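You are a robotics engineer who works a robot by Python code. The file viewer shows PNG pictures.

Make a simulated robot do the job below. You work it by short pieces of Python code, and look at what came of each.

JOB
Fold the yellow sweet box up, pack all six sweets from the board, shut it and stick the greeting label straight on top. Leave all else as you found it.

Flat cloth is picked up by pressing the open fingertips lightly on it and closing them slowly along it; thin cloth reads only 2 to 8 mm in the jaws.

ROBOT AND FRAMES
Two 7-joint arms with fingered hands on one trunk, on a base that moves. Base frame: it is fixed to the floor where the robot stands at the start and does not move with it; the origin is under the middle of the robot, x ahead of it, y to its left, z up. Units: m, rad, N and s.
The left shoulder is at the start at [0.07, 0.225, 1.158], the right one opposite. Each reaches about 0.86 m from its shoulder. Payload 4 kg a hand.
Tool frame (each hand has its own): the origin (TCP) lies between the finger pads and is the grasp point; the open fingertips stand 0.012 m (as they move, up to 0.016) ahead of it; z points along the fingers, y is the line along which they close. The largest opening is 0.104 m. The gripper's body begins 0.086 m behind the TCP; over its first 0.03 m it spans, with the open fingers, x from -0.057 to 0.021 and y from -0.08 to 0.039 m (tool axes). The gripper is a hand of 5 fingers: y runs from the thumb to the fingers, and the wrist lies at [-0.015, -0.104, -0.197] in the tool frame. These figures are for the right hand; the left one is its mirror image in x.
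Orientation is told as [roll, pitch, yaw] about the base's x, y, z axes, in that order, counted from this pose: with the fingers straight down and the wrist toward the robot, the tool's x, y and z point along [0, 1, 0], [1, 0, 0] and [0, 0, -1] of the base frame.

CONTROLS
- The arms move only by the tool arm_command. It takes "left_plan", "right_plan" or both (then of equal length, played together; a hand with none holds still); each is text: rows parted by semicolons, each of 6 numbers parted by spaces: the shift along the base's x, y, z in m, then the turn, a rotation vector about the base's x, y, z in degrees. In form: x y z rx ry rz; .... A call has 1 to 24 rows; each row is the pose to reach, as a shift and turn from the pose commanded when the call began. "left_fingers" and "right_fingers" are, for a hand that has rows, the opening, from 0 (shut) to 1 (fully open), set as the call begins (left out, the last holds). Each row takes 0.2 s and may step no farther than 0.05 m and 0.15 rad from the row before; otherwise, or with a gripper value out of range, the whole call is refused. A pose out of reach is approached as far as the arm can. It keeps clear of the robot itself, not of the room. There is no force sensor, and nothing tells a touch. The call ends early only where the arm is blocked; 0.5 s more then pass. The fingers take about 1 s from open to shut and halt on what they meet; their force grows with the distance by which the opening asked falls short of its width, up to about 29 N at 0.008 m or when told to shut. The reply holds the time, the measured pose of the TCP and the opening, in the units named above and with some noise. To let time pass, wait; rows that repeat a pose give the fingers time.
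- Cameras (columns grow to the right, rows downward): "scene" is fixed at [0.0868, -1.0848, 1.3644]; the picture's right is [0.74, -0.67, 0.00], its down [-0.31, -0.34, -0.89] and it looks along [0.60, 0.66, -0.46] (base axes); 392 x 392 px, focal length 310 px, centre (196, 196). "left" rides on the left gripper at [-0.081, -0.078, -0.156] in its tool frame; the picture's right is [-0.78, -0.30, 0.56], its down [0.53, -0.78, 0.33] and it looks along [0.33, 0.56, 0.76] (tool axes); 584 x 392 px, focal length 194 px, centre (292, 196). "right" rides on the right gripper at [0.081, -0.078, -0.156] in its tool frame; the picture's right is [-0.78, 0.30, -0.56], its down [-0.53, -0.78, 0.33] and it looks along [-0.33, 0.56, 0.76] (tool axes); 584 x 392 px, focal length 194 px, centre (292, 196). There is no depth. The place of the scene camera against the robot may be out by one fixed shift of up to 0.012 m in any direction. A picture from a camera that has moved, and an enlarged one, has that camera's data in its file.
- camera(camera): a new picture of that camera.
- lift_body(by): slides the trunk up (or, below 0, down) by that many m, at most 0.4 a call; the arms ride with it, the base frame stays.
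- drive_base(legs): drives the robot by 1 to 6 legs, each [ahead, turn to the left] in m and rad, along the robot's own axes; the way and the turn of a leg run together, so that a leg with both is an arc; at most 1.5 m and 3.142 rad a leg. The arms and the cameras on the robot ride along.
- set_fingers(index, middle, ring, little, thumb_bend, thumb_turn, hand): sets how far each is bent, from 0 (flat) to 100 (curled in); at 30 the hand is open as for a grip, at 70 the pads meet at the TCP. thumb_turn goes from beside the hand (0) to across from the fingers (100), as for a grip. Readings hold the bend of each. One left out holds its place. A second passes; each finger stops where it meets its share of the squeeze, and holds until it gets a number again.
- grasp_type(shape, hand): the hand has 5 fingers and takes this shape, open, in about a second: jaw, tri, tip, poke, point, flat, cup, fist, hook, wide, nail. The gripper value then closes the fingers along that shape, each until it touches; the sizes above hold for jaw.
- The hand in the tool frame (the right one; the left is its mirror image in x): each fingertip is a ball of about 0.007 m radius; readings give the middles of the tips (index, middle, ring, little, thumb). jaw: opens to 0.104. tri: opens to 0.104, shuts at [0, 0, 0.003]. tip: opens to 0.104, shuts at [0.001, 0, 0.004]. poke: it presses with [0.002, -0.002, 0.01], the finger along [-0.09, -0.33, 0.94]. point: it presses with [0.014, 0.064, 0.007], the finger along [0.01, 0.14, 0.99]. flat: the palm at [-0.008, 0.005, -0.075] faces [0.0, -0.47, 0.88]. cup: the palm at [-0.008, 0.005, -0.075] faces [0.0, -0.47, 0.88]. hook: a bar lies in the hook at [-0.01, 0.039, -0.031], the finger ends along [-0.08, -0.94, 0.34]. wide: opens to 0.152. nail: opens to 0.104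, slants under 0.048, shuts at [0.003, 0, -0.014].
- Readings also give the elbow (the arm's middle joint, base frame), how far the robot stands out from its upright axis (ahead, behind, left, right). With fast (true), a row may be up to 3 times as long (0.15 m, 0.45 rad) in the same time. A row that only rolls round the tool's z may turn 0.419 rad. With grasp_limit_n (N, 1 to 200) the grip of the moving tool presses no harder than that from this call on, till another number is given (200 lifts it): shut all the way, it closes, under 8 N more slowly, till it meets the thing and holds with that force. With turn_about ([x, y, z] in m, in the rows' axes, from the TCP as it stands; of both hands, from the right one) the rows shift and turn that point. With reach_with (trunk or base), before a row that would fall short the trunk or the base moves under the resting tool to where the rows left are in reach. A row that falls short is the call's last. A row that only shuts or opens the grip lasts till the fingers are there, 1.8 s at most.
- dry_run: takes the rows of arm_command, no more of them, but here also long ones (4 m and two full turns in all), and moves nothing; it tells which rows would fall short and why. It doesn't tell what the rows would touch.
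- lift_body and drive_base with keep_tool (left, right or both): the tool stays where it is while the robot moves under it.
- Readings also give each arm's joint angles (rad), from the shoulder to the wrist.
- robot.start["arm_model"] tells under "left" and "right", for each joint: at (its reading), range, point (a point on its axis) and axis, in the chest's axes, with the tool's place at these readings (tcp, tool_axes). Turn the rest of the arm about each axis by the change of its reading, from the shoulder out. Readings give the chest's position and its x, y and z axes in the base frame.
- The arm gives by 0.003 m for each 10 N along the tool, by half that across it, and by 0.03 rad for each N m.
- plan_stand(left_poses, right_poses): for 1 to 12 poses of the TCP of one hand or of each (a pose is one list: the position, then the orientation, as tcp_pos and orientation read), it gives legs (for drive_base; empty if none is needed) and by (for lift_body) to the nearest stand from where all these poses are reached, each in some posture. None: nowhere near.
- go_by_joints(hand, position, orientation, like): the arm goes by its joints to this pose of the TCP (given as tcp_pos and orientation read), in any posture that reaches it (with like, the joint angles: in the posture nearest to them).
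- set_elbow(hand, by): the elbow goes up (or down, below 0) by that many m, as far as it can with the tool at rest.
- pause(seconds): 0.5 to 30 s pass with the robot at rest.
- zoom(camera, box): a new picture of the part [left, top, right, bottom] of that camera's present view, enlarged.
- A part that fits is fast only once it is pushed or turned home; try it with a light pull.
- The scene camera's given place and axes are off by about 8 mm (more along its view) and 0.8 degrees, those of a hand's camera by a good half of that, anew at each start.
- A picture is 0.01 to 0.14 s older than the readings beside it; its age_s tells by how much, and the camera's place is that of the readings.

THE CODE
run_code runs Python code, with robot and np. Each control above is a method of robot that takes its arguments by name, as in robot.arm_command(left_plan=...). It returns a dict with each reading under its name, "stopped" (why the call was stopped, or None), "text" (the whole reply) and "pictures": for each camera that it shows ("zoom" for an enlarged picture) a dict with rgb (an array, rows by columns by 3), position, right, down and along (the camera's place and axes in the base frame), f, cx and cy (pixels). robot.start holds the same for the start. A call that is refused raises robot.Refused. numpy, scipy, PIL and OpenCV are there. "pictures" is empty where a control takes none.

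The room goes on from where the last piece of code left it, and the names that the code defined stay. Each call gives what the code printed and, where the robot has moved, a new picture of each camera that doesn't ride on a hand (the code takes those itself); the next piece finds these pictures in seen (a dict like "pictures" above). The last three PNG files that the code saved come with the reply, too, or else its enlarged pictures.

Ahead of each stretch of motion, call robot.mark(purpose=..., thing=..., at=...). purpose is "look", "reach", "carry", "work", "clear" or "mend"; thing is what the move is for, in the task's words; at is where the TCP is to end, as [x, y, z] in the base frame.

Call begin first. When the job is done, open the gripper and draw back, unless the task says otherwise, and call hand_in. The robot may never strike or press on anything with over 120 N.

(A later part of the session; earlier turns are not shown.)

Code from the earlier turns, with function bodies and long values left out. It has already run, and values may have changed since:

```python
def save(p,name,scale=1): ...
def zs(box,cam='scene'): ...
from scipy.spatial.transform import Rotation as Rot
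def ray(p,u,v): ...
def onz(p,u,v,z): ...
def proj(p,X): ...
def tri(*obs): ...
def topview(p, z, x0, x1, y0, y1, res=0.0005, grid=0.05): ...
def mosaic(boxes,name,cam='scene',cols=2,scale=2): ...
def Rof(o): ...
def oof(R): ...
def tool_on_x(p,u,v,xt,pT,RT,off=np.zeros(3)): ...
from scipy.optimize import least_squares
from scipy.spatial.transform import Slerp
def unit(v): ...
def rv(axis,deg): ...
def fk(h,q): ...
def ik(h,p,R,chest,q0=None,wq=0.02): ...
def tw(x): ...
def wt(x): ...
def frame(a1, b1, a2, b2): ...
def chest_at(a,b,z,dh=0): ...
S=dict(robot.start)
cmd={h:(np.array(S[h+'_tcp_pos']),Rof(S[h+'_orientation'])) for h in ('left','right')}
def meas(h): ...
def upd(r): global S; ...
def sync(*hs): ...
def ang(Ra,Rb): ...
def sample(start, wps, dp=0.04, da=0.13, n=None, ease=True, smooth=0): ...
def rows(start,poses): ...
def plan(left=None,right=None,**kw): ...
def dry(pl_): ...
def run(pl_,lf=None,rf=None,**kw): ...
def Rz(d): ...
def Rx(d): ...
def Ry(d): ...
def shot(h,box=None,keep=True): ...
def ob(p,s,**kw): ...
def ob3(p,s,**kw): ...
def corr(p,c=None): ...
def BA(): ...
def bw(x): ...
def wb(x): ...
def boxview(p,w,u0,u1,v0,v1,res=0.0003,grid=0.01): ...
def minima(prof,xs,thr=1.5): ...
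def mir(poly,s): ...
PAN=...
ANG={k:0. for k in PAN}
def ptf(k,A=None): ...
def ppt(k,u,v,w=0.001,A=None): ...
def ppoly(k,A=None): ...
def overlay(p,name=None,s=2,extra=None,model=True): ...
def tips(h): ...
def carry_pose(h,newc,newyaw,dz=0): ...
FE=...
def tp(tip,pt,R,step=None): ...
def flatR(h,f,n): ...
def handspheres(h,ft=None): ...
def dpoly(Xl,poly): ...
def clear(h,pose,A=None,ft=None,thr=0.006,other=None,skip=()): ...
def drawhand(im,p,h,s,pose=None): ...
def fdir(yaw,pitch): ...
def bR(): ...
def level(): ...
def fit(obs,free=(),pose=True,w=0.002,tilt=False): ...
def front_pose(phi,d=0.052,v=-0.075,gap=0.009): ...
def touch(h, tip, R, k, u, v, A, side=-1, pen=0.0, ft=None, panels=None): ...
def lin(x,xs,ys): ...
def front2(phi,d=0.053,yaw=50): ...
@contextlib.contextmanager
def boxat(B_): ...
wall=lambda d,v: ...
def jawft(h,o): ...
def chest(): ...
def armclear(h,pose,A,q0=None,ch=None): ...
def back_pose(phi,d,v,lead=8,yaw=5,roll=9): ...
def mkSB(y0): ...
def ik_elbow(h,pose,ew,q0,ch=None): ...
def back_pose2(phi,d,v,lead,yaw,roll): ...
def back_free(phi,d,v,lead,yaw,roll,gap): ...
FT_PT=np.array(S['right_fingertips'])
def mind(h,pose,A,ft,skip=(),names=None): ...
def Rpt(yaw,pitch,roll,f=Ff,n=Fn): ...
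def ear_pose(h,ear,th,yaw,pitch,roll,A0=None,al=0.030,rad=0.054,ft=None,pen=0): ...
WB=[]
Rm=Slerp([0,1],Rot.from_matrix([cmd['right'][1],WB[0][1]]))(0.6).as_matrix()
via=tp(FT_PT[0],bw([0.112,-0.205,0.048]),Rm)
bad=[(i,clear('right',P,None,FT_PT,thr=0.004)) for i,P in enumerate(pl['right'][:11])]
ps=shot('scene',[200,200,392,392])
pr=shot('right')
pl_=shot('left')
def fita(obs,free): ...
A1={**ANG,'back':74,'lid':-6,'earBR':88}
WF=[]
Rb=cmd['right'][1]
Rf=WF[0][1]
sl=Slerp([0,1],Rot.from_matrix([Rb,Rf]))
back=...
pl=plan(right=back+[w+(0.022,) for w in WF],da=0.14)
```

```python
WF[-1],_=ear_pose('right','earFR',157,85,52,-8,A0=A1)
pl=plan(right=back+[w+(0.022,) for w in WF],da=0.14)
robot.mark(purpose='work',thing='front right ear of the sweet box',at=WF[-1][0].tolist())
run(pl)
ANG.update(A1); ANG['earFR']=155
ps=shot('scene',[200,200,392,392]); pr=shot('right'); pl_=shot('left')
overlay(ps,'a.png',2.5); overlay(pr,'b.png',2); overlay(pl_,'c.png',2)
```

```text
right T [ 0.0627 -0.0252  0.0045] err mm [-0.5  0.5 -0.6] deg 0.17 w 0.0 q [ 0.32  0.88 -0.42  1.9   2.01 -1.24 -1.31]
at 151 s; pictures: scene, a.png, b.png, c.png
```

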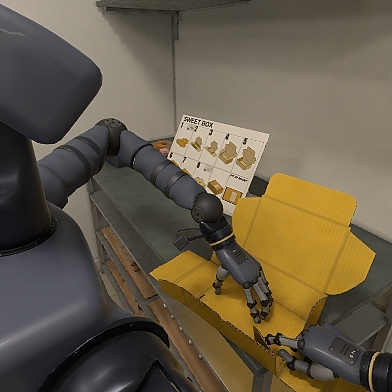

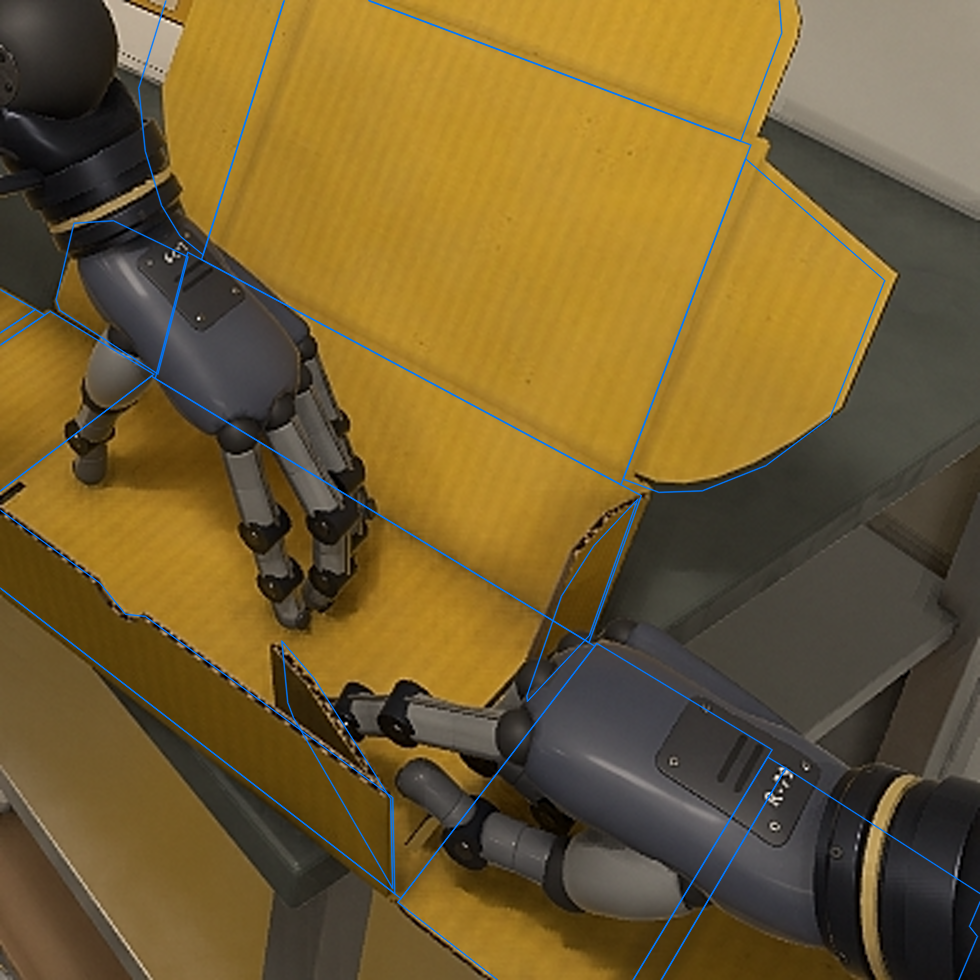

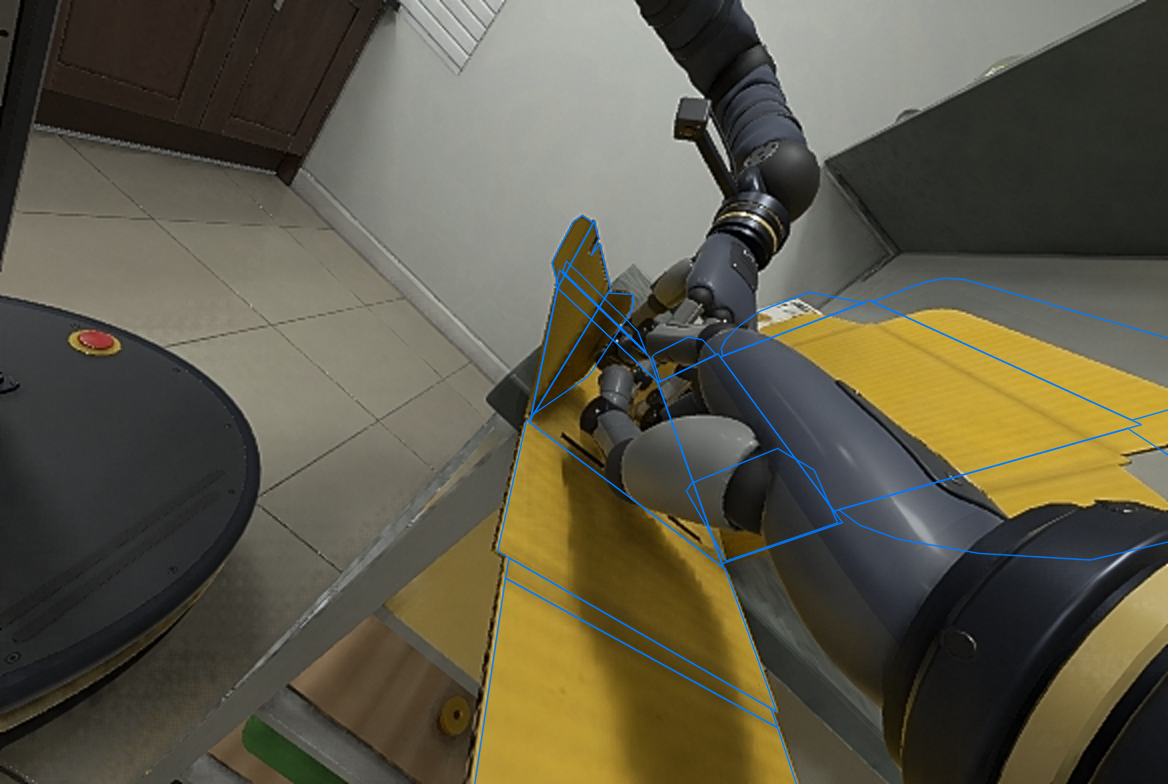

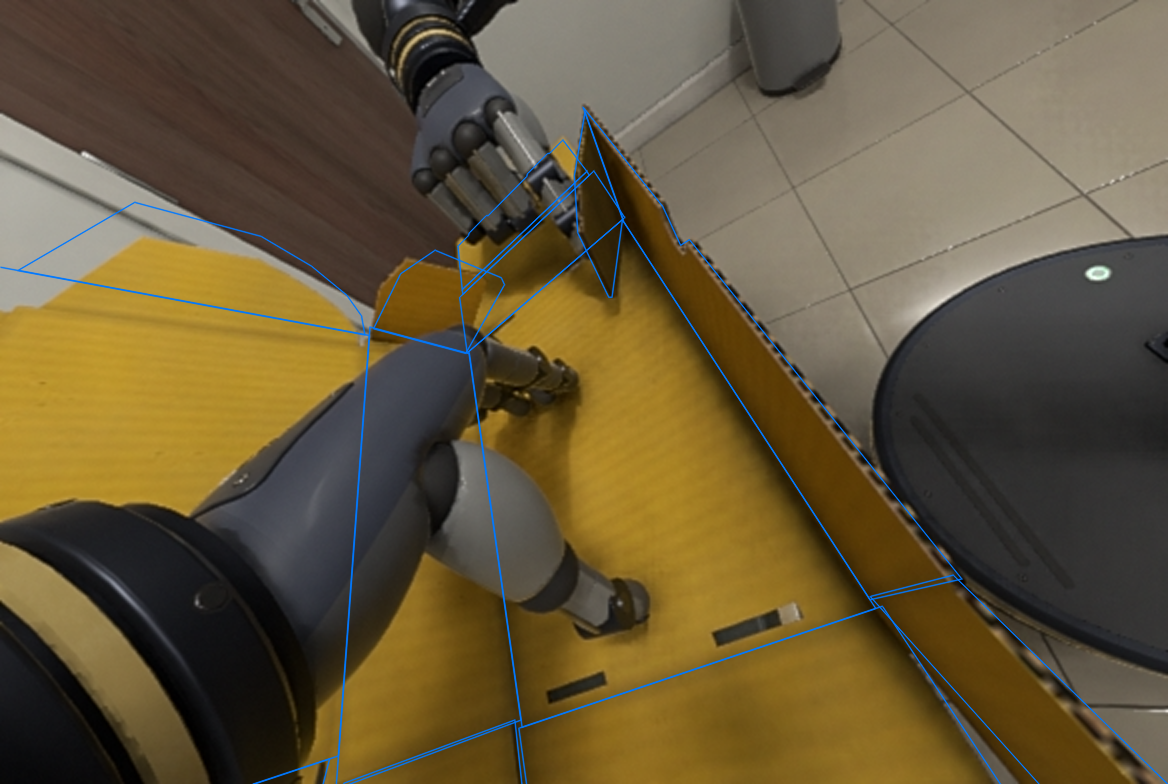

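```python
ANG.update(back=67.8,lid=-7.1,earBR=96,earFR=96)
from scipy.optimize import minimize
def ftw(h,fo=1.0,to=0.0):
    f=jawft(h,fo); f[4]=jawft(h,to)[4]; return f
FW=ftw('right'); print(FW)
def Rwall(h,phi,yaw):
    sv=1 if h=='right' else -1   # inward direction along v
    c,s_=np.cos(np.radians(phi)),np.sin(np.radians(phi))
    y=np.array([0,sv*s_,c]); z=np.array([0,sv*c,-s_]); R=np.stack([np.cross(y,z),y,z],1)
    return bR()@Rz(-sv*yaw)@R
def swp(h,u,s,w): return bw([u,(-0.118+s) if h=='right' else (0.118-s),w])
def simwall(h,poses,fts,x0=(0,0,0),verbose=True):
    sd='R' if h=='right' else 'L'; sv=1 if h=='right' else -1
    x=np.array(x0,float); rest=x*0.57; out=[]; Ls=[0.0712,0.0068,0.0705]
    for P,ft in zip(poses,fts):
        N,X,r=handspheres(h,ft); Xb=wb(P[0]+X@P[1].T); Q=np.stack([Xb[:,1]*sv+0.118,Xb[:,2]],1); du=np.maximum(np.abs(Xb[:,0])-0.075,0)
        def dist(x):
            p=np.array([0,0.001]); a=0; D=[]; T=[]
            for L,t in zip(Ls,x):
                a+=t; e=np.array([-np.cos(a),np.sin(a)]); tt=np.clip((Q-p)@e,0,L); d=np.sqrt(((Q-p-tt[:,None]*e)**2).sum(1)+du**2)-r-0.001; D.append(d); T.append(tt); p=p+e*L
            return np.array(D),np.array(T),p
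        def E(x):
            D,T,p=dist(x); return 1e3*(0.5*0.08*((x-rest)**2).sum()+0.5*3000*(np.minimum(D,0)**2).sum())
        for it in range(3):
            x=minimize(E,x,method='L-BFGS-B',bounds=[(a-0.25,a+0.25) for a in x]).x; rest=np.maximum(rest,0.57*x)
        D,T,p=dist(x); cs=['%s@%s%.0f'%(N[j],'oti'[i],T[i,j]*1000) for i,j in zip(*np.where(D<0.0003))]
        out.append((np.degrees(x),cs,p))
    return out
def wallpath(h,keys,ft,n=6):
    K=np.array(keys,float); ps=[]
    for a,b in zip(K[:-1],K[1:]):
        for t in np.linspace(0,1,n+1)[1:]:
            u,s,w,phi,yaw=a+(b-a)*t; ps.append(tp(ft[1],swp(h,u,s,w),Rwall(h,phi,yaw)))
    return ps
def kth(h,ft,ts,tw_,phi,yaw,u=-0.012):
    R=Rwall(h,phi,yaw); P=tp(ft[4],swp(h,u,ts,tw_),R); m=wb(P[0]+R@ft[1]); return [m[0],m[1]*(1 if h=='right' else -1)+0.118,m[2],phi,yaw]
keys=[[-0.03,-0.112,-0.02,8,40],[-0.02,-0.105,0.025,10,34],[-0.01,-0.082,0.062,12,24],[0,-0.048,0.09,14,12],kth('right',FW,-0.027,0.036,16,4),kth('right',FW,-0.0095,0.04,26,0),kth('right',FW,-0.0095,0.04,48,0),kth('right',FW,-0.0095,0.04,70,0),kth('right',FW,-0.0095,0.04,90,0)]
print(np.round(keys,3))
pp=wallpath('right',keys,FW,12); so=simwall('right',pp,[FW]*len(pp))
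for i in range(3,len(pp),4):
    a=so[i][0]; A={**ANG,'outR':a[0],'topR':a[1],'inR':a[2]}
    N2,X2,r2=handspheres('left'); Rp,t=ptf('inR',A); dl=(dpoly((wb(meas('left')[0]+X2@meas('left')[1].T)-t)@Rp,PAN['inR'][3])-r2).min()
    print(i,np.round(a),so[i][1],np.round(so[i][2],3),'| holder gap %.0f'%(dl*1000),clear('right',pp[i],A,FW,other=meas('left'),skip=('outR','topR','inR')),armclear('right',pp[i],A)[:2] if i%12==11 or i==3 else '')
```

```text
[[ 0.0062  0.0573  0.0031]
 [-0.0107  0.0596  0.0035]
 [-0.0282  0.0599 -0.0003]
 [-0.0437  0.057  -0.0191]
 [-0.     -0.008   0.003 ]]
[[-0.03  -0.112 -0.02   8.    40.   ]
 [-0.02  -0.105  0.025 10.    34.   ]
 [-0.01  -0.082  0.062 12.    24.   ]
 [ 0.    -0.048  0.09  14.    12.   ]
 [ 0.    -0.009  0.101 16.     4.   ]
 [-0.001  0.021  0.101 26.     0.   ]
 [-0.001  0.041  0.085 48.     0.   ]
 [-0.001  0.054  0.063 70.     0.   ]
 [-0.001  0.058  0.04  90.     0.   ]]
3 [4. 3. 3.] ['mid1@i67', 'mid@i67'] [-0.147  0.017] | holder gap 163  (array([-0.19,  0.37,  0.21,  1.35,  2.54, -1.48, -1.97]), np.float64(0.0))
7 [7. 5. 5.] ['mid1@i67', 'mid@i67'] [-0.144  0.033] | holder gap 162  
11 [15.  5.  4.] ['ind@i19'] [-0.139  0.052] | holder gap 158  (array([-0.17,  0.42,  0.2 ,  1.44,  2.54, -1.45, -1.87]), np.float64(0.0))
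15 [24.  6.  5.] ['ind@i16'] [-0.129  0.073] | holder gap 154  
19 [32.  8.  5.] ['ind@i15'] [-0.116  0.092] | holder gap 147  
23 [39. 10.  7.] ['ind@i16'] [-0.099  0.109] | holder gap 141  (array([-0.08,  0.51,  0.11,  1.49,  2.54, -1.45, -1.74]), np.float64(0.0))
27 [47. 11.  8.] ['ind@i15'] [-0.08   0.124] | holder gap 133  
31 [54. 14. 10.] ['ind@i16'] [-0.059  0.134] | holder gap 125  
35 [60. 17. 13.] ['ind@i19'] [-0.037  0.14 ] | holder gap 118  (array([ 0.08,  0.57, -0.05,  1.47,  2.54, -1.49, -1.63]), np.float64(0.0))
39 [67. 19. 14.] ['ind@i17'] [-0.016  0.143] | holder gap 110  
43 [74. 22. 16.] ['ind@i17'] [0.006 0.142] | holder gap 100  
47 [77. 27. 21.] ['ind@i21'] [0.027 0.134] | holder gap 87  (array([ 0.19,  0.56, -0.17,  1.48,  2.52, -1.5 , -1.57]), np.float64(0.0))
51 [76. 36. 29.] ['ind@i26'] [0.041 0.12 ] | holder gap 70  
55 [80. 38. 31.] ['thumb@o40', 'ind@i28'] [0.051 0.114] | holder gap 59  
59 [88. 33. 27.] ['thumb@o39', 'ind@i26'] [0.062 0.115] | holder gap 52  (array([ 0.27,  0.63, -0.26,  1.56,  2.42, -1.45, -1.49]), np.float64(0.0))
63 [87. 41. 34.] ['thumb@o39', 'ind@i28'] [0.068 0.098] | holder gap 36  
67 [87. 47. 40.] ['thumb@o39', 'ind@i32'] [0.071 0.084] | holder gap 25  
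71 [88. 50. 44.] ['thumb@o39', 'ind@i36'] [0.073 0.074] | holder gap 16  (array([ 0.39,  0.79, -0.38,  1.75,  2.19, -1.32, -1.28]), np.float64(0.0))
75 [87. 55. 49.] ['thumb@o39', 'ind@i41'] [0.07  0.063] | holder gap 13  
79 [87. 58. 53.] ['thumb@o39', 'ind@i46'] [0.068 0.054] | holder gap 14  
83 [88. 61. 56.] ['thumb@o39', 'ind@i50'] [0.067 0.046] | holder gap 16  (array([ 0.59,  0.84, -0.53,  1.9 ,  1.88, -1.35, -0.98]), np.float64(0.0))
87 [87. 64. 60.] ['thumb@o39', 'ind@i55'] [0.063 0.04 ] | holder gap 21  
91 [87. 66. 63.] ['thumb@o39', 'ind@i59'] [0.059 0.034] | holder gap 25  
95 [88. 68. 65.] ['thumb@o39', 'ind@i62'] [0.057 0.028] | holder gap 28  (array([ 0.77,  0.75, -0.66,  1.98,  1.59, -1.55, -0.71]), np.float64(0.0))
at 151 s; pictures: none, as the robot has not moved
```

```python
Pc=tp(FW[1],swp('right',-0.118,-0.115,-0.005),Rwall('right',18,42))
sl=Slerp([0,1],Rot.from_matrix([cmd['right'][1],Pc[1]]))
back=[tp(FT_PT[0],bw(x),sl(t).as_matrix(),st) for x,t,st in [([-0.036,-0.088,0.043],0.03,0.025),([-0.03,-0.12,0.048],0.1,0.03),([-0.05,-0.165,0.06],0.3,0.04),([-0.108,-0.21,0.05],0.65,0.04)]]
pl=plan(right=back+[Pc],da=0.14)
for i,P in enumerate(pl['right']): print(i,np.round(wb(P[0]+P[1]@FT_PT[0]),3),clear('right',P,None,FT_PT,thr=0.01))
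print('new shape',clear('right',Pc,None,FW,thr=0.03))
r=dry(pl)
if 'fall short' not in r['text']:
    robot.mark(purpose='reach',thing='right side wall of the sweet box',at=Pc[0].tolist())
    run(pl)
    upd(robot.set_fingers(index=30,middle=30,ring=30,little=30,thumb_bend=70,thumb_turn=100,hand='right')); print(S['right_fingertips'],S['right_bend'])
    ps=shot('scene',[200,200,392,392]); pr=shot('right'); pl_=shot('left')
    overlay(ps,'a.png',2.5); overlay(pr,'b.png',2); overlay(pl_,'c.png',2)
```

```text
0 [-0.047 -0.077  0.04 ] ind1-earFR -8
1 [-0.034 -0.099  0.045] ind-earFR -7
2 [-0.034 -0.129  0.05 ] 
3 [-0.047 -0.159  0.058] 
4 [-0.067 -0.178  0.057] 
5 [-0.089 -0.195  0.054] 
6 [-0.109 -0.21   0.048] 
7 [-0.12  -0.213  0.03 ] 
8 [-0.132 -0.217  0.012] 
9 [-0.138 -0.218  0.002] 
new shape ring-inR 28
dry(10 rows): every row is in reach
right fingertips at the last pose, as now bent (base frame): [[0.374, -1.024, 0.817], [0.345, -1.099, 0.77], [0.354, -1.114, 0.77], [0.361, -1.124, 0.77], [0.349, -1.051, 0.796]]
right T [-0.0086 -0.1634 -0.0602] err mm [0.3 0.6 0.4] deg 0.4 w 0.0 q [-0.56  0.39  0.37  1.66  2.53 -1.4  -1.98]
[[0.0056, 0.0589, 0.0032], [-0.0103, 0.0064, -0.0211], [-0.0253, 0.0003, -0.0284], [-0.0375, -0.0006, -0.0388], [-0.0003, -0.0072, 0.003]] [30.0, 78.0, 80.0, 82.0, 72.0, 100.0]
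at 160 s; pictures: scene, a.png, b.png, c.png
```

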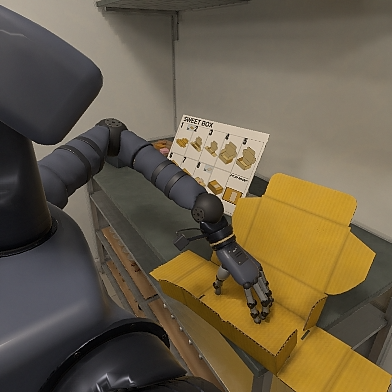

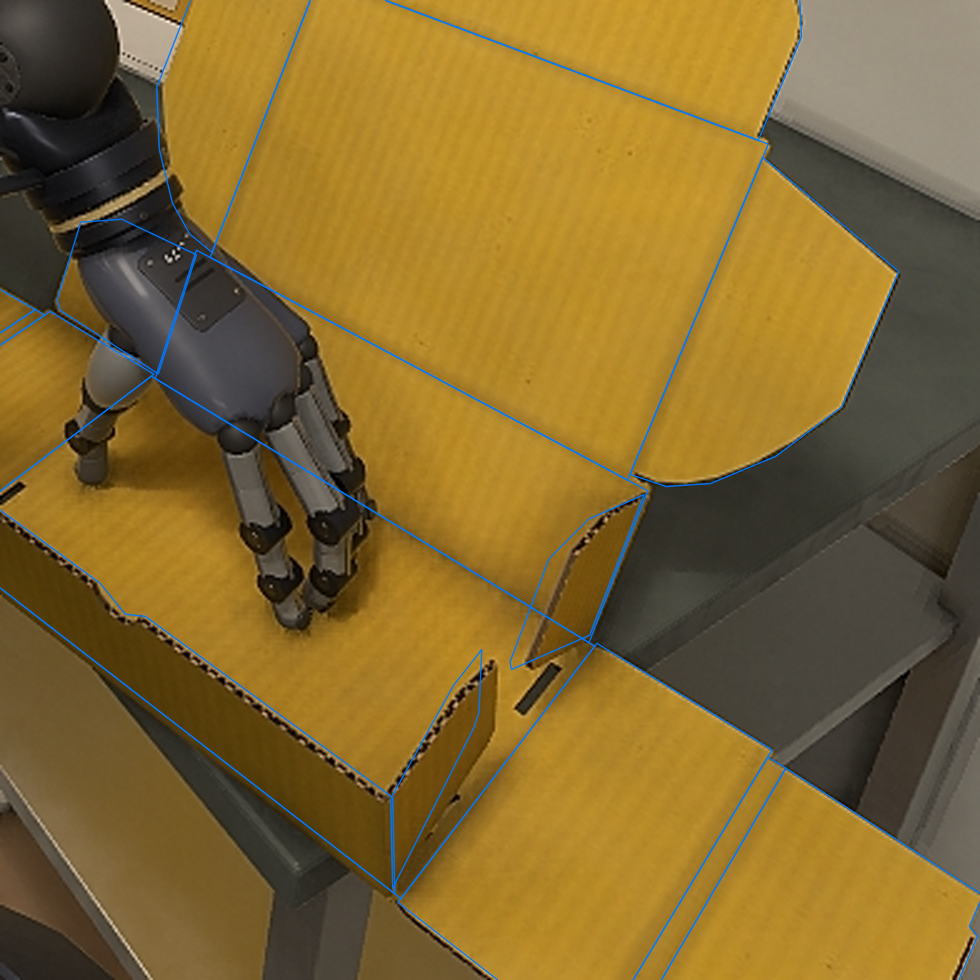

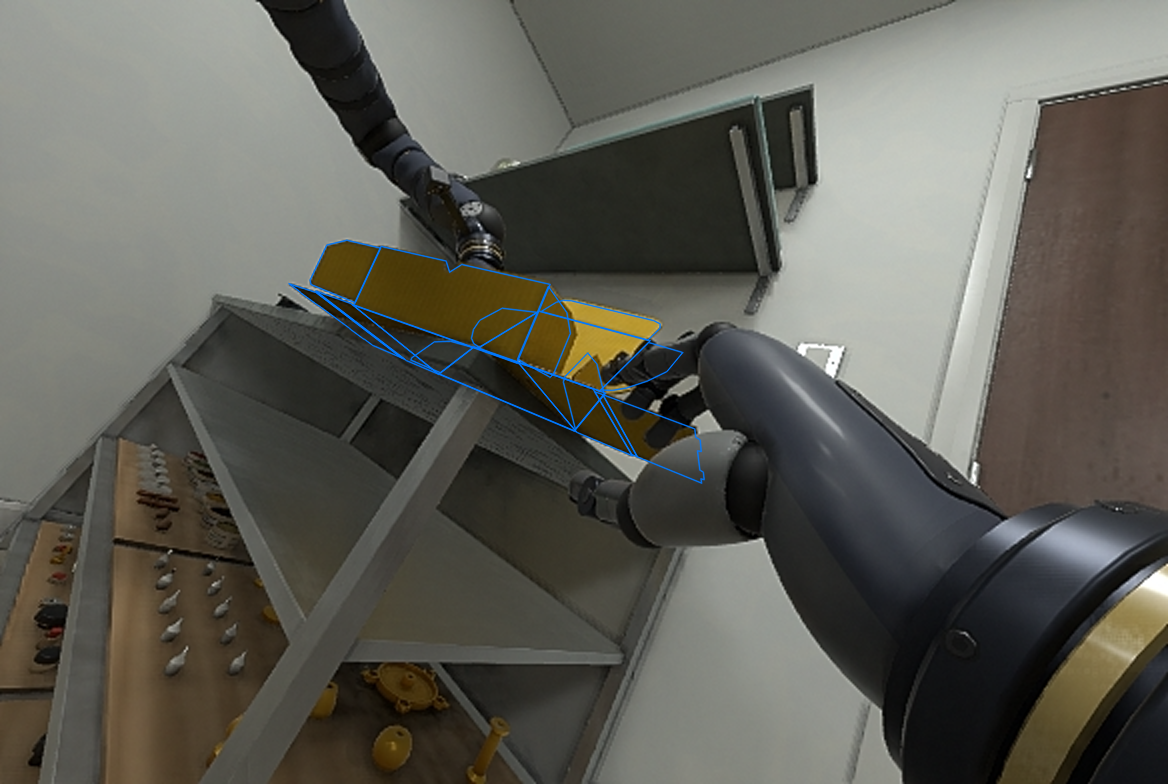

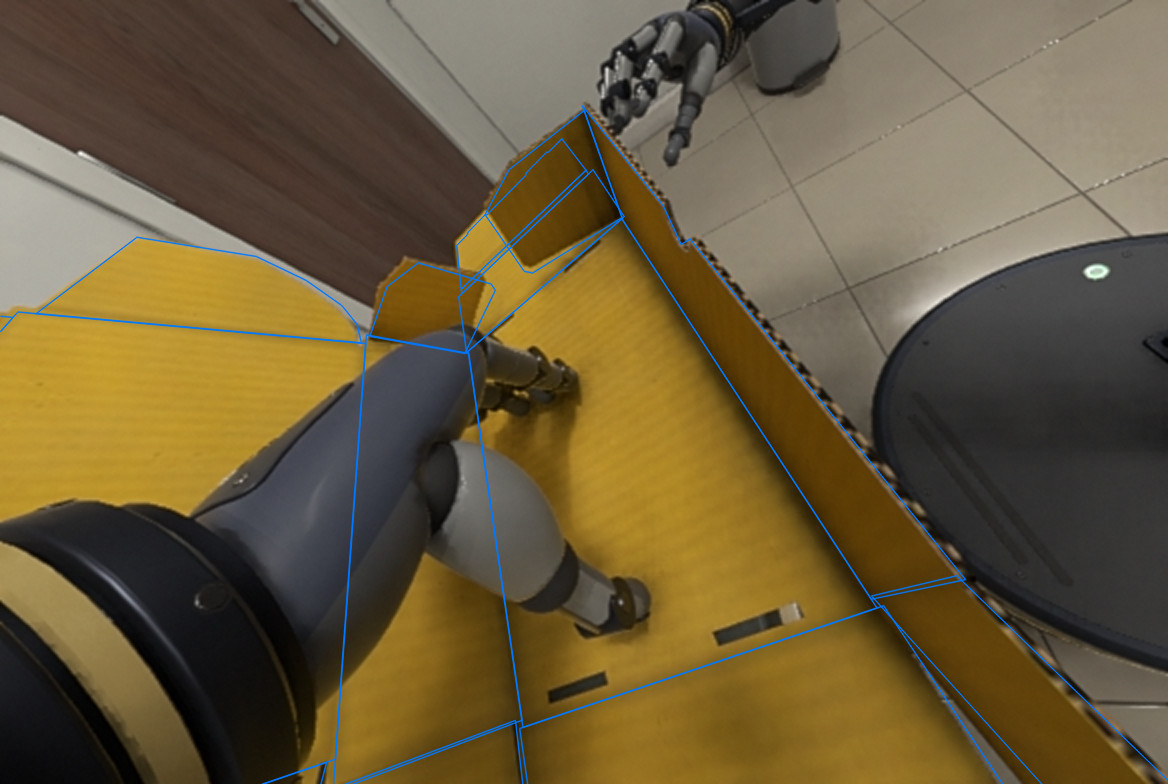

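```python
r=robot.camera(camera='right'); print({k:v for k,v in r.items() if k.startswith('right_') or k=='clock'}); print(r['text'][:600])
pz=shot('left',[270,0,390,100]); save(pz,'a.png',1.5)
```

```text
{}
taken
at 163 s; pictures: a.png
```

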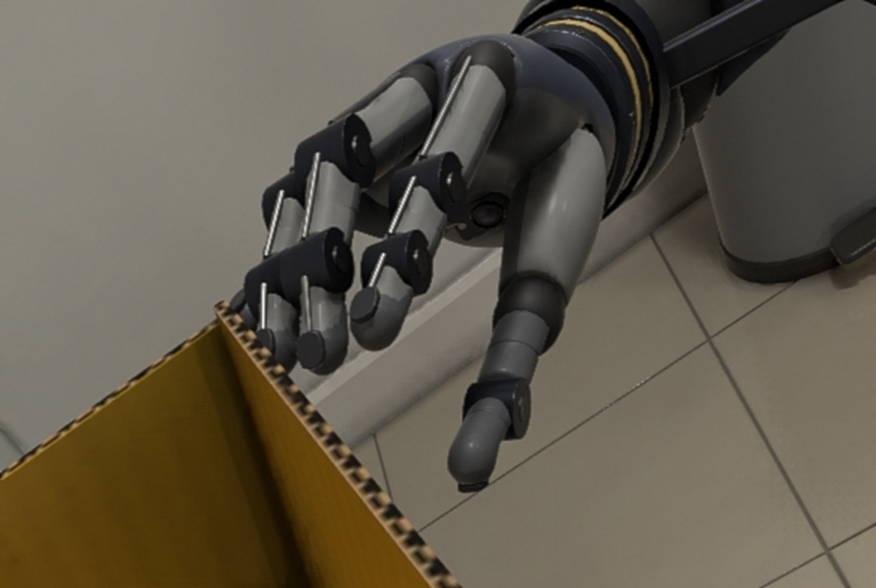

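```python
ANG.update(earBR=90,earFR=92)
TS,TW=-0.0085,0.042
keys=[[-0.118,-0.115,-0.005,18,42],[-0.098,-0.115,-0.026,10,42],[-0.045,-0.118,-0.022,8,40],[-0.02,-0.113,0.028,10,32],[-0.008,-0.088,0.070,12,22],[0,-0.05,0.096,14,11],kth('right',FW,-0.027,0.039,16,3),kth('right',FW,TS,TW,26,0),kth('right',FW,TS,TW,42,0)]
pp=wallpath('right',keys,FW,8); so=simwall('right',pp,[FW]*len(pp))
for i in range(1,len(pp),4):
    a=so[i][0]; A={**ANG,'outR':a[0],'topR':a[1],'inR':a[2]}
    print(i,np.round(a),so[i][1],clear('right',pp[i],A,FW,other=meas('left'),skip=('outR','topR','inR')))
wp=[tp(FW[1],swp('right',*k[:3]),Rwall('right',k[3],k[4]),0.03) for k in keys[1:]]
pl=plan(right=wp,da=0.11); r=dry(pl)
if 'fall short' not in r['text']:
    robot.mark(purpose='work',thing='right side wall of the sweet box',at=wp[-1][0].tolist())
    run(pl); print(S['right_fingertips'],S['right_bend'])
    a=so[-1][0]; ANG.update(outR=a[0],topR=a[1],inR=a[2])
    ps=shot('scene',[200,200,392,392]); pr=shot('right'); pl_=shot('left',[190,0,390,200])
    overlay(ps,'a.png',2.5); overlay(pr,'b.png',2); overlay(pl_,'c.png',2)
```

```text
1 [0. 0. 0.] [] 
5 [0. 0. 0.] [] 
9 [0. 0. 0.] [] 
13 [0. 0. 0.] [] 
17 [3. 1. 1.] ['mid1@i70', 'mid@i70'] 
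21 [9. 5. 5.] [] 
25 [21.  7.  5.] ['ind@i26'] 
29 [32. 10.  8.] ['ind@i25'] 
33 [42. 14. 11.] ['ind@i25'] 
37 [53. 18. 14.] ['ind@i24'] 
41 [62. 22. 18.] ['ind@i24'] 
45 [71. 27. 21.] ['ind@i24'] 
49 [71. 38. 32.] ['thumb@o44', 'ind@i32'] 
53 [83. 34. 28.] ['thumb@o41', 'ind@i28'] 
57 [89. 34. 29.] ['thumb@o41', 'ind@i28'] 
61 [89. 41. 35.] ['thumb@o41', 'ind@i31'] 
dry(15 rows): every row is in reach
right fingertips at the last pose, as now bent (base frame): [[0.485, -0.881, 0.911], [0.501, -0.879, 0.91], [0.518, -0.881, 0.913], [0.536, -0.896, 0.922], [0.494, -0.925, 0.861]]
right T [ 0.0879 -0.018   0.0523] err mm [0.1 0.4 2.3] deg 0.33 w 0.053 q [ 0.31  0.65 -0.21  1.7   2.15 -1.44 -1.27]
[[0.007, 0.0603, 0.002], [-0.0108, 0.0588, 0.0038], [-0.0265, 0.0591, 0.0], [-0.0437, 0.0558, -0.0176], [0.0, -0.0082, 0.0029]] [29.0, 30.0, 30.0, 31.0, 74.0, 100.0]
at 172 s; pictures: scene, a.png, b.png, c.png
```

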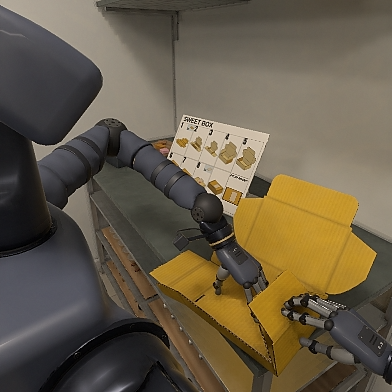

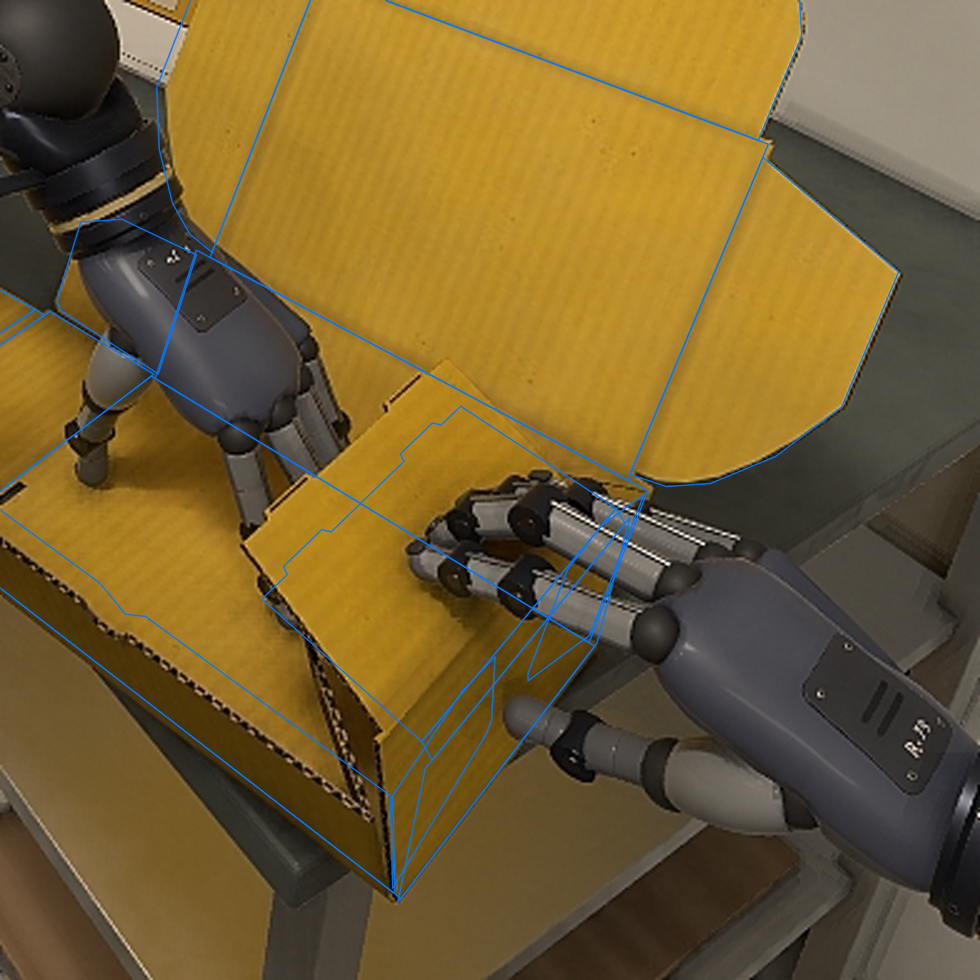

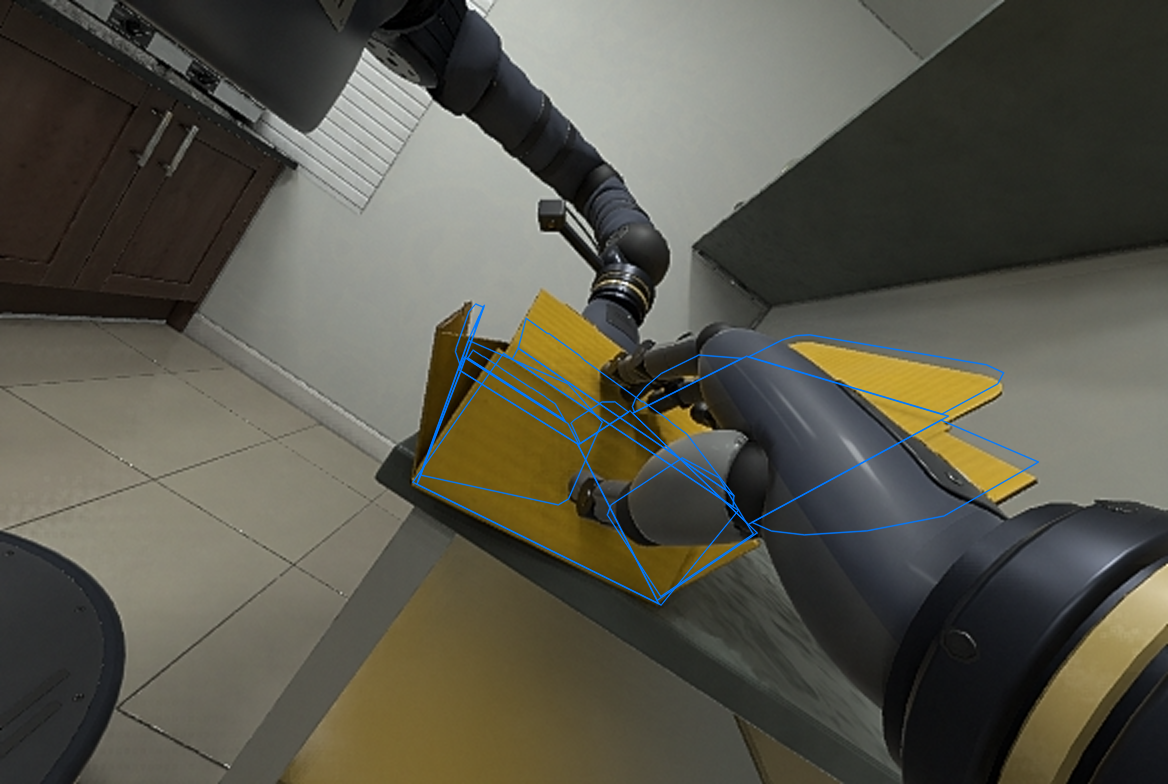

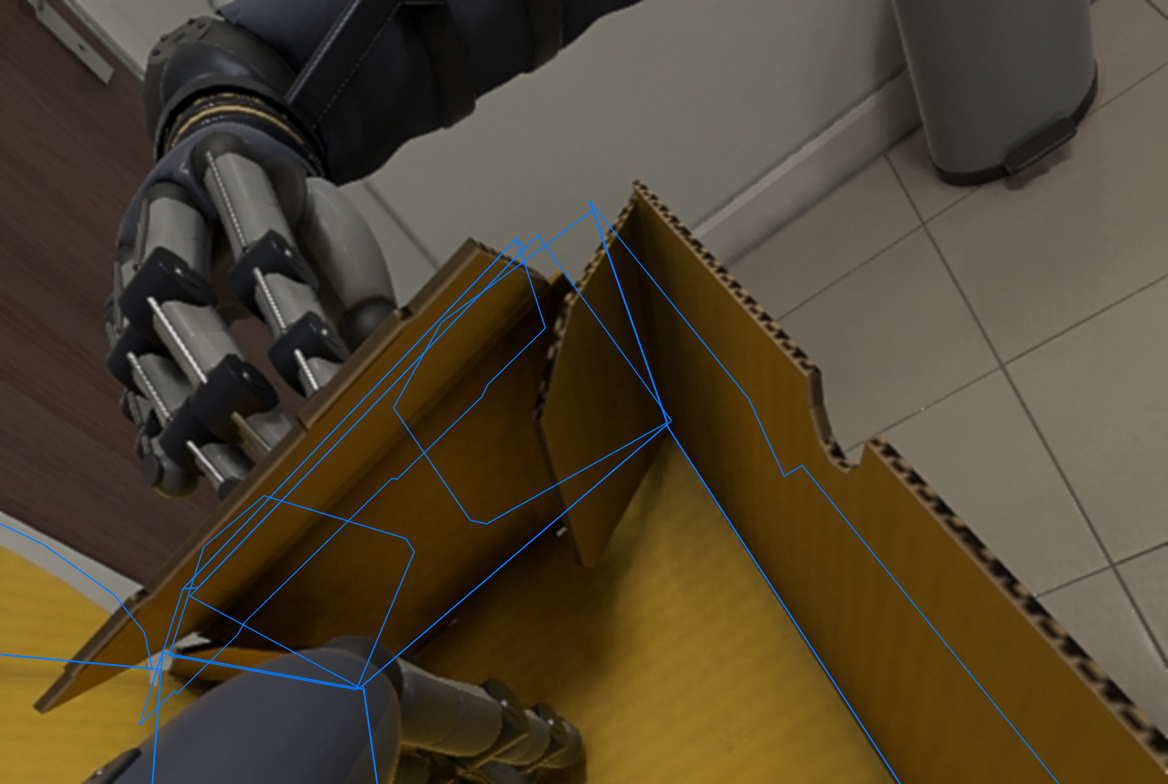

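```python
ANG.update(outR=105,topR=20,inR=20,earFR=130,earBR=130,front=67)
fita([(ps,2.5,{'inRf':(241,544),'inRb':(445,360),'outRf':(374,738),'frontR':(364,820),'notch':(106,634),'flapR':(900,274),'backR':(651,490)}),(pr,2,{'inRf':(542,289),'outRf':(499,349),'frontR':(436,328)}),(pl_,2,{'inRf':(471,238),'inRb':(36,708),'frontR':(637,183),'notch':(848,468),'earFRi':(583,566),'earFR':(540,415)})],['outR','topR','inR','earFR','front','back','lid'])
print(wb(tips('right')))
pz=shot('scene',[250,260,340,385]); overlay(pz,'a.png',1.6,model=False); overlay(pl_,'c.png',2); overlay(ps,'b.png',2.5)
```

```text
{'outR': 105.1, 'topR': 5.1, 'inR': 40.4, 'earFR': 141.7, 'front': 65.8, 'back': 64.3, 'lid': -2.0} [('inRf', 2.4), ('inRb', 2.7), ('outRf', 0.6), ('frontR', 3.8), ('notch', 0.9), ('flapR', 1.2), ('backR', 0.7), ('inRf', 2.0), ('outRf', 0.6), ('frontR', 1.2), ('inRf', 2.1), ('inRb', 2.0), ('frontR', 1.4), ('notch', 3.5), ('earFRi', 1.6), ('earFR', 0.3)]
[[-0.0191 -0.0814  0.0959]
 [-0.0012 -0.081   0.0937]
 [ 0.0145 -0.0836  0.0964]
 [ 0.0317 -0.0988  0.1057]
 [-0.0118 -0.1263  0.0443]]
at 174 s; pictures: a.png, c.png, b.png
```

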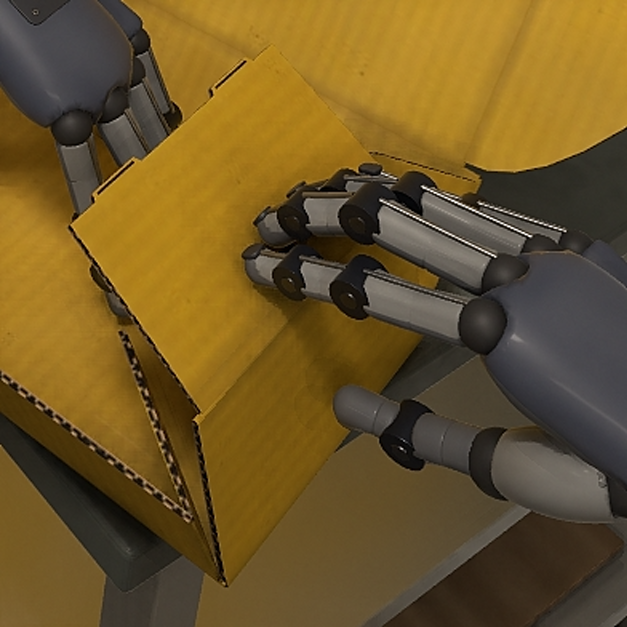

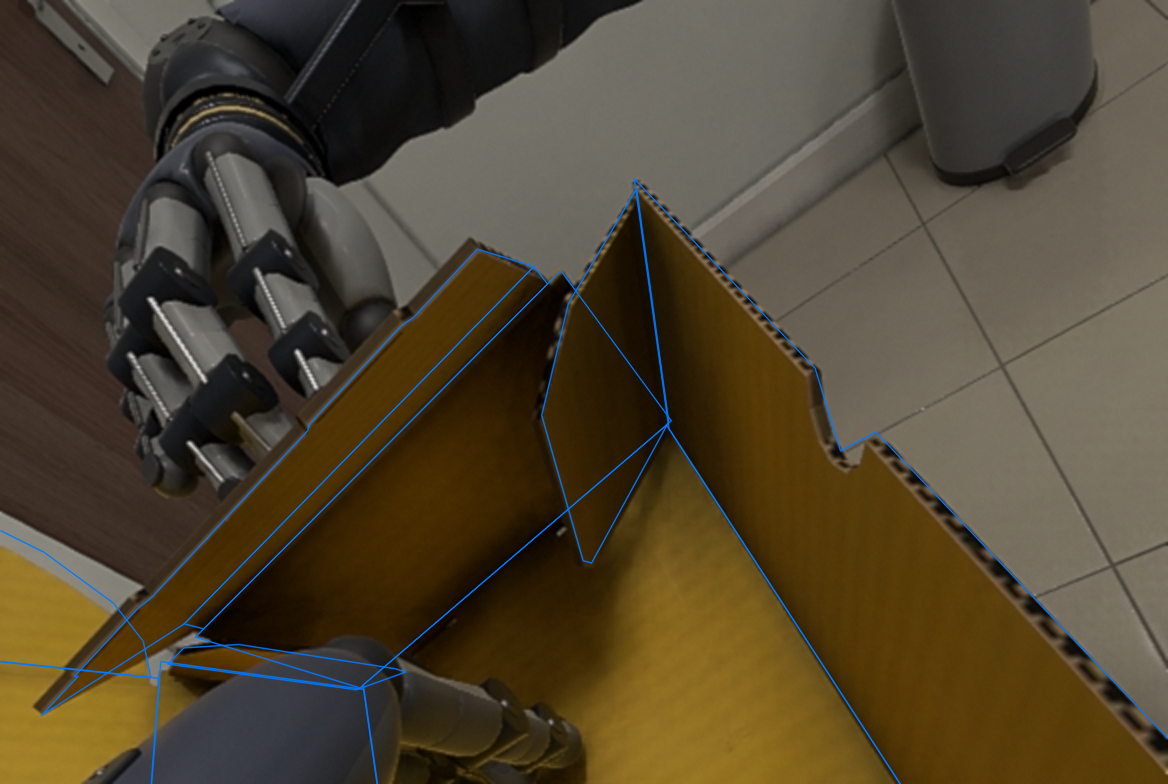

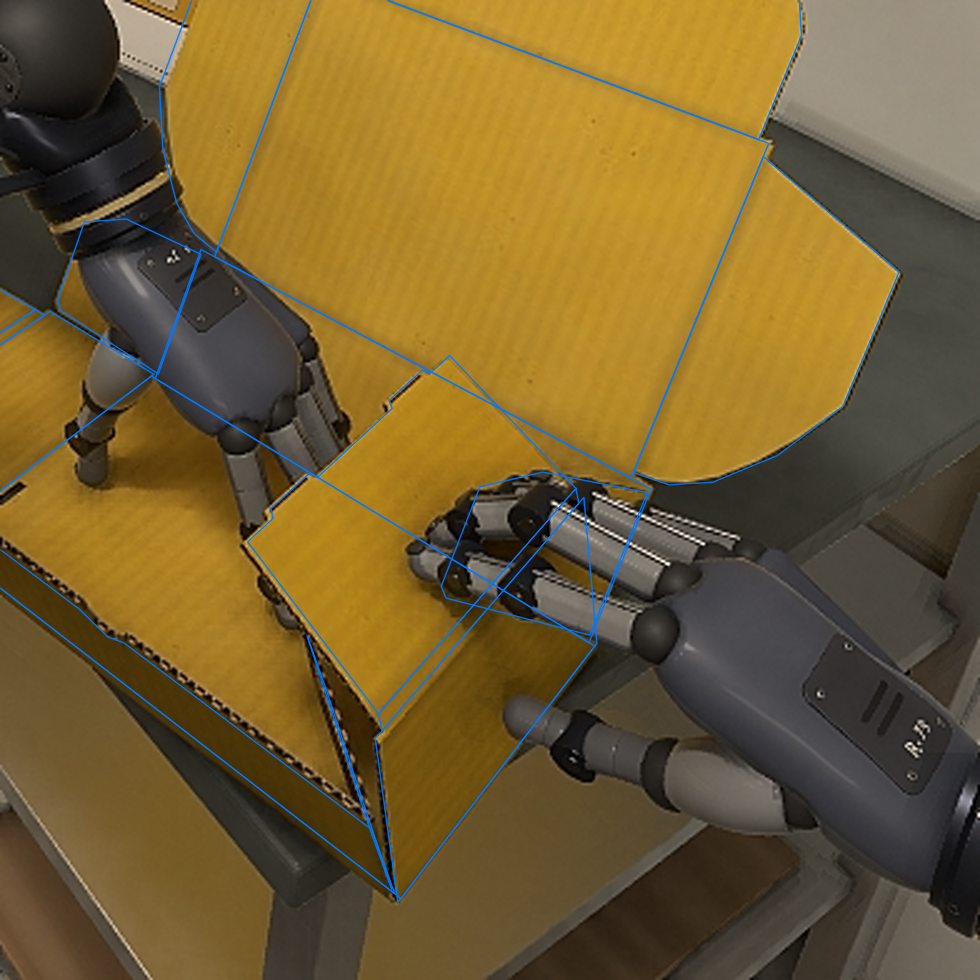

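```python
def wk(h,k,ft=None,st=None):
    ft=FW if ft is None else ft
    return tp(ft[1],swp(h,*k[:3]),Rwall(h,k[3],k[4]),st)
A2={**ANG,'outR':62,'topR':12,'inR':22,'earFR':92,'earBR':92,'front':66}
Rf=Rwall('right',45,48)
P0=touch('right',FW[1],Rf,'front',-0.076-0.054,-0.08,{**A2,'front':58},-1,0,FW)
P1=touch('right',FW[1],Rf,'front',-0.076-0.054,-0.078,{**A2,'front':90},-1,0,FW)
wp=[wk('right',[0,0.0,0.108,42,0],st=0.03),wk('right',[-0.008,-0.045,0.105,42,6],st=0.035),wk('right',[-0.05,-0.068,0.09,43,22]),wk('right',[-0.118,-0.04,0.065,44,40]),P0,P1+(0.012,)]
pl=plan(right=wp,da=0.13)
for i,P in enumerate(pl['right']): print(i,np.round(wb(P[0]+P[1]@FW[1]),3),clear('right',P,A2,FW,thr=0.008,other=meas('left')))
print(clear('right',P1,{**A2,'front':90},FW,thr=0.01)); r=dry(pl)
```

```text
0 [-0.001 -0.094  0.098] thumb-outR -6, thumb-topR 3, lit1-inR -7
1 [-0.001 -0.121  0.108] thumb-outR 8, thumb-topR 8, ind-inR -9
2 [-0.006 -0.154  0.106] mid-inR -4
3 [-0.022 -0.17   0.1  ] 
4 [-0.041 -0.181  0.093] 
5 [-0.063 -0.18   0.085] 
6 [-0.09  -0.169  0.075] 
7 [-0.117 -0.158  0.065] 
8 [-0.121 -0.125  0.052] 
9 [-0.124 -0.091  0.039] 
10 [-0.118 -0.08   0.039] lit-front 1, lit-earFR 1
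11 [-0.109 -0.079  0.045] ring-front -7, lit-earFR -8
12 [-0.099 -0.078  0.052] mid-front -8, lit-earFR -8
13 [-0.094 -0.078  0.055] mid-front -5, lit-earFR -8
ring-front -0, lit-earFR 1
dry(14 rows): every row is in reach
right fingertips at the last pose, as now bent (base frame): [[0.395, -0.872, 0.873], [0.413, -0.884, 0.88], [0.419, -0.896, 0.876], [0.42, -0.918, 0.887], [0.367, -0.909, 0.827]]
at 176 s; pictures: scene
```

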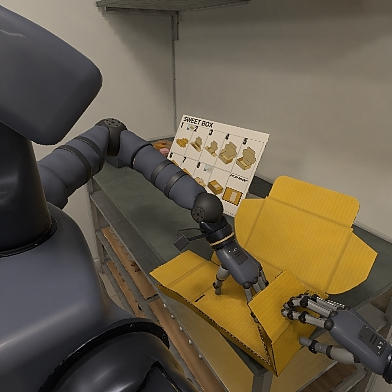

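```python
P0=touch('right',FW[1],Rf,'front',-0.076-0.054,-0.072,{**A2,'front':58},-1,0,FW)
P1=touch('right',FW[1],Rf,'front',-0.076-0.054,-0.068,{**A2,'front':91},-1,0,FW)
wp=[wk('right',[0,0.0,0.108,42,0],st=0.03),wk('right',[-0.008,-0.05,0.105,42,6],st=0.035),wk('right',[-0.055,-0.072,0.09,43,22]),wk('right',[-0.122,-0.04,0.065,44,40]),P0,P1+(0.012,)]
pl=plan(right=wp,da=0.13)
robot.mark(purpose='mend',thing='front wall of the sweet box',at=P1[0].tolist())
run(pl); ANG.update(A2); ANG['front']=90
ps=shot('scene',[200,200,392,392]); pr=shot('right'); pl_=shot('left',[190,0,390,200])
overlay(ps,'a.png',2.5); overlay(pr,'b.png',2); overlay(pl_,'c.png',2)
```

```text
right T [-0.0502 -0.02    0.0034] err mm [-11.9  -5.3 -12.2] deg 0.34 w 0.052 q [-0.83  0.27  0.21  2.51  1.58 -0.78 -1.25]
at 183 s; pictures: scene, a.png, b.png, c.png
```

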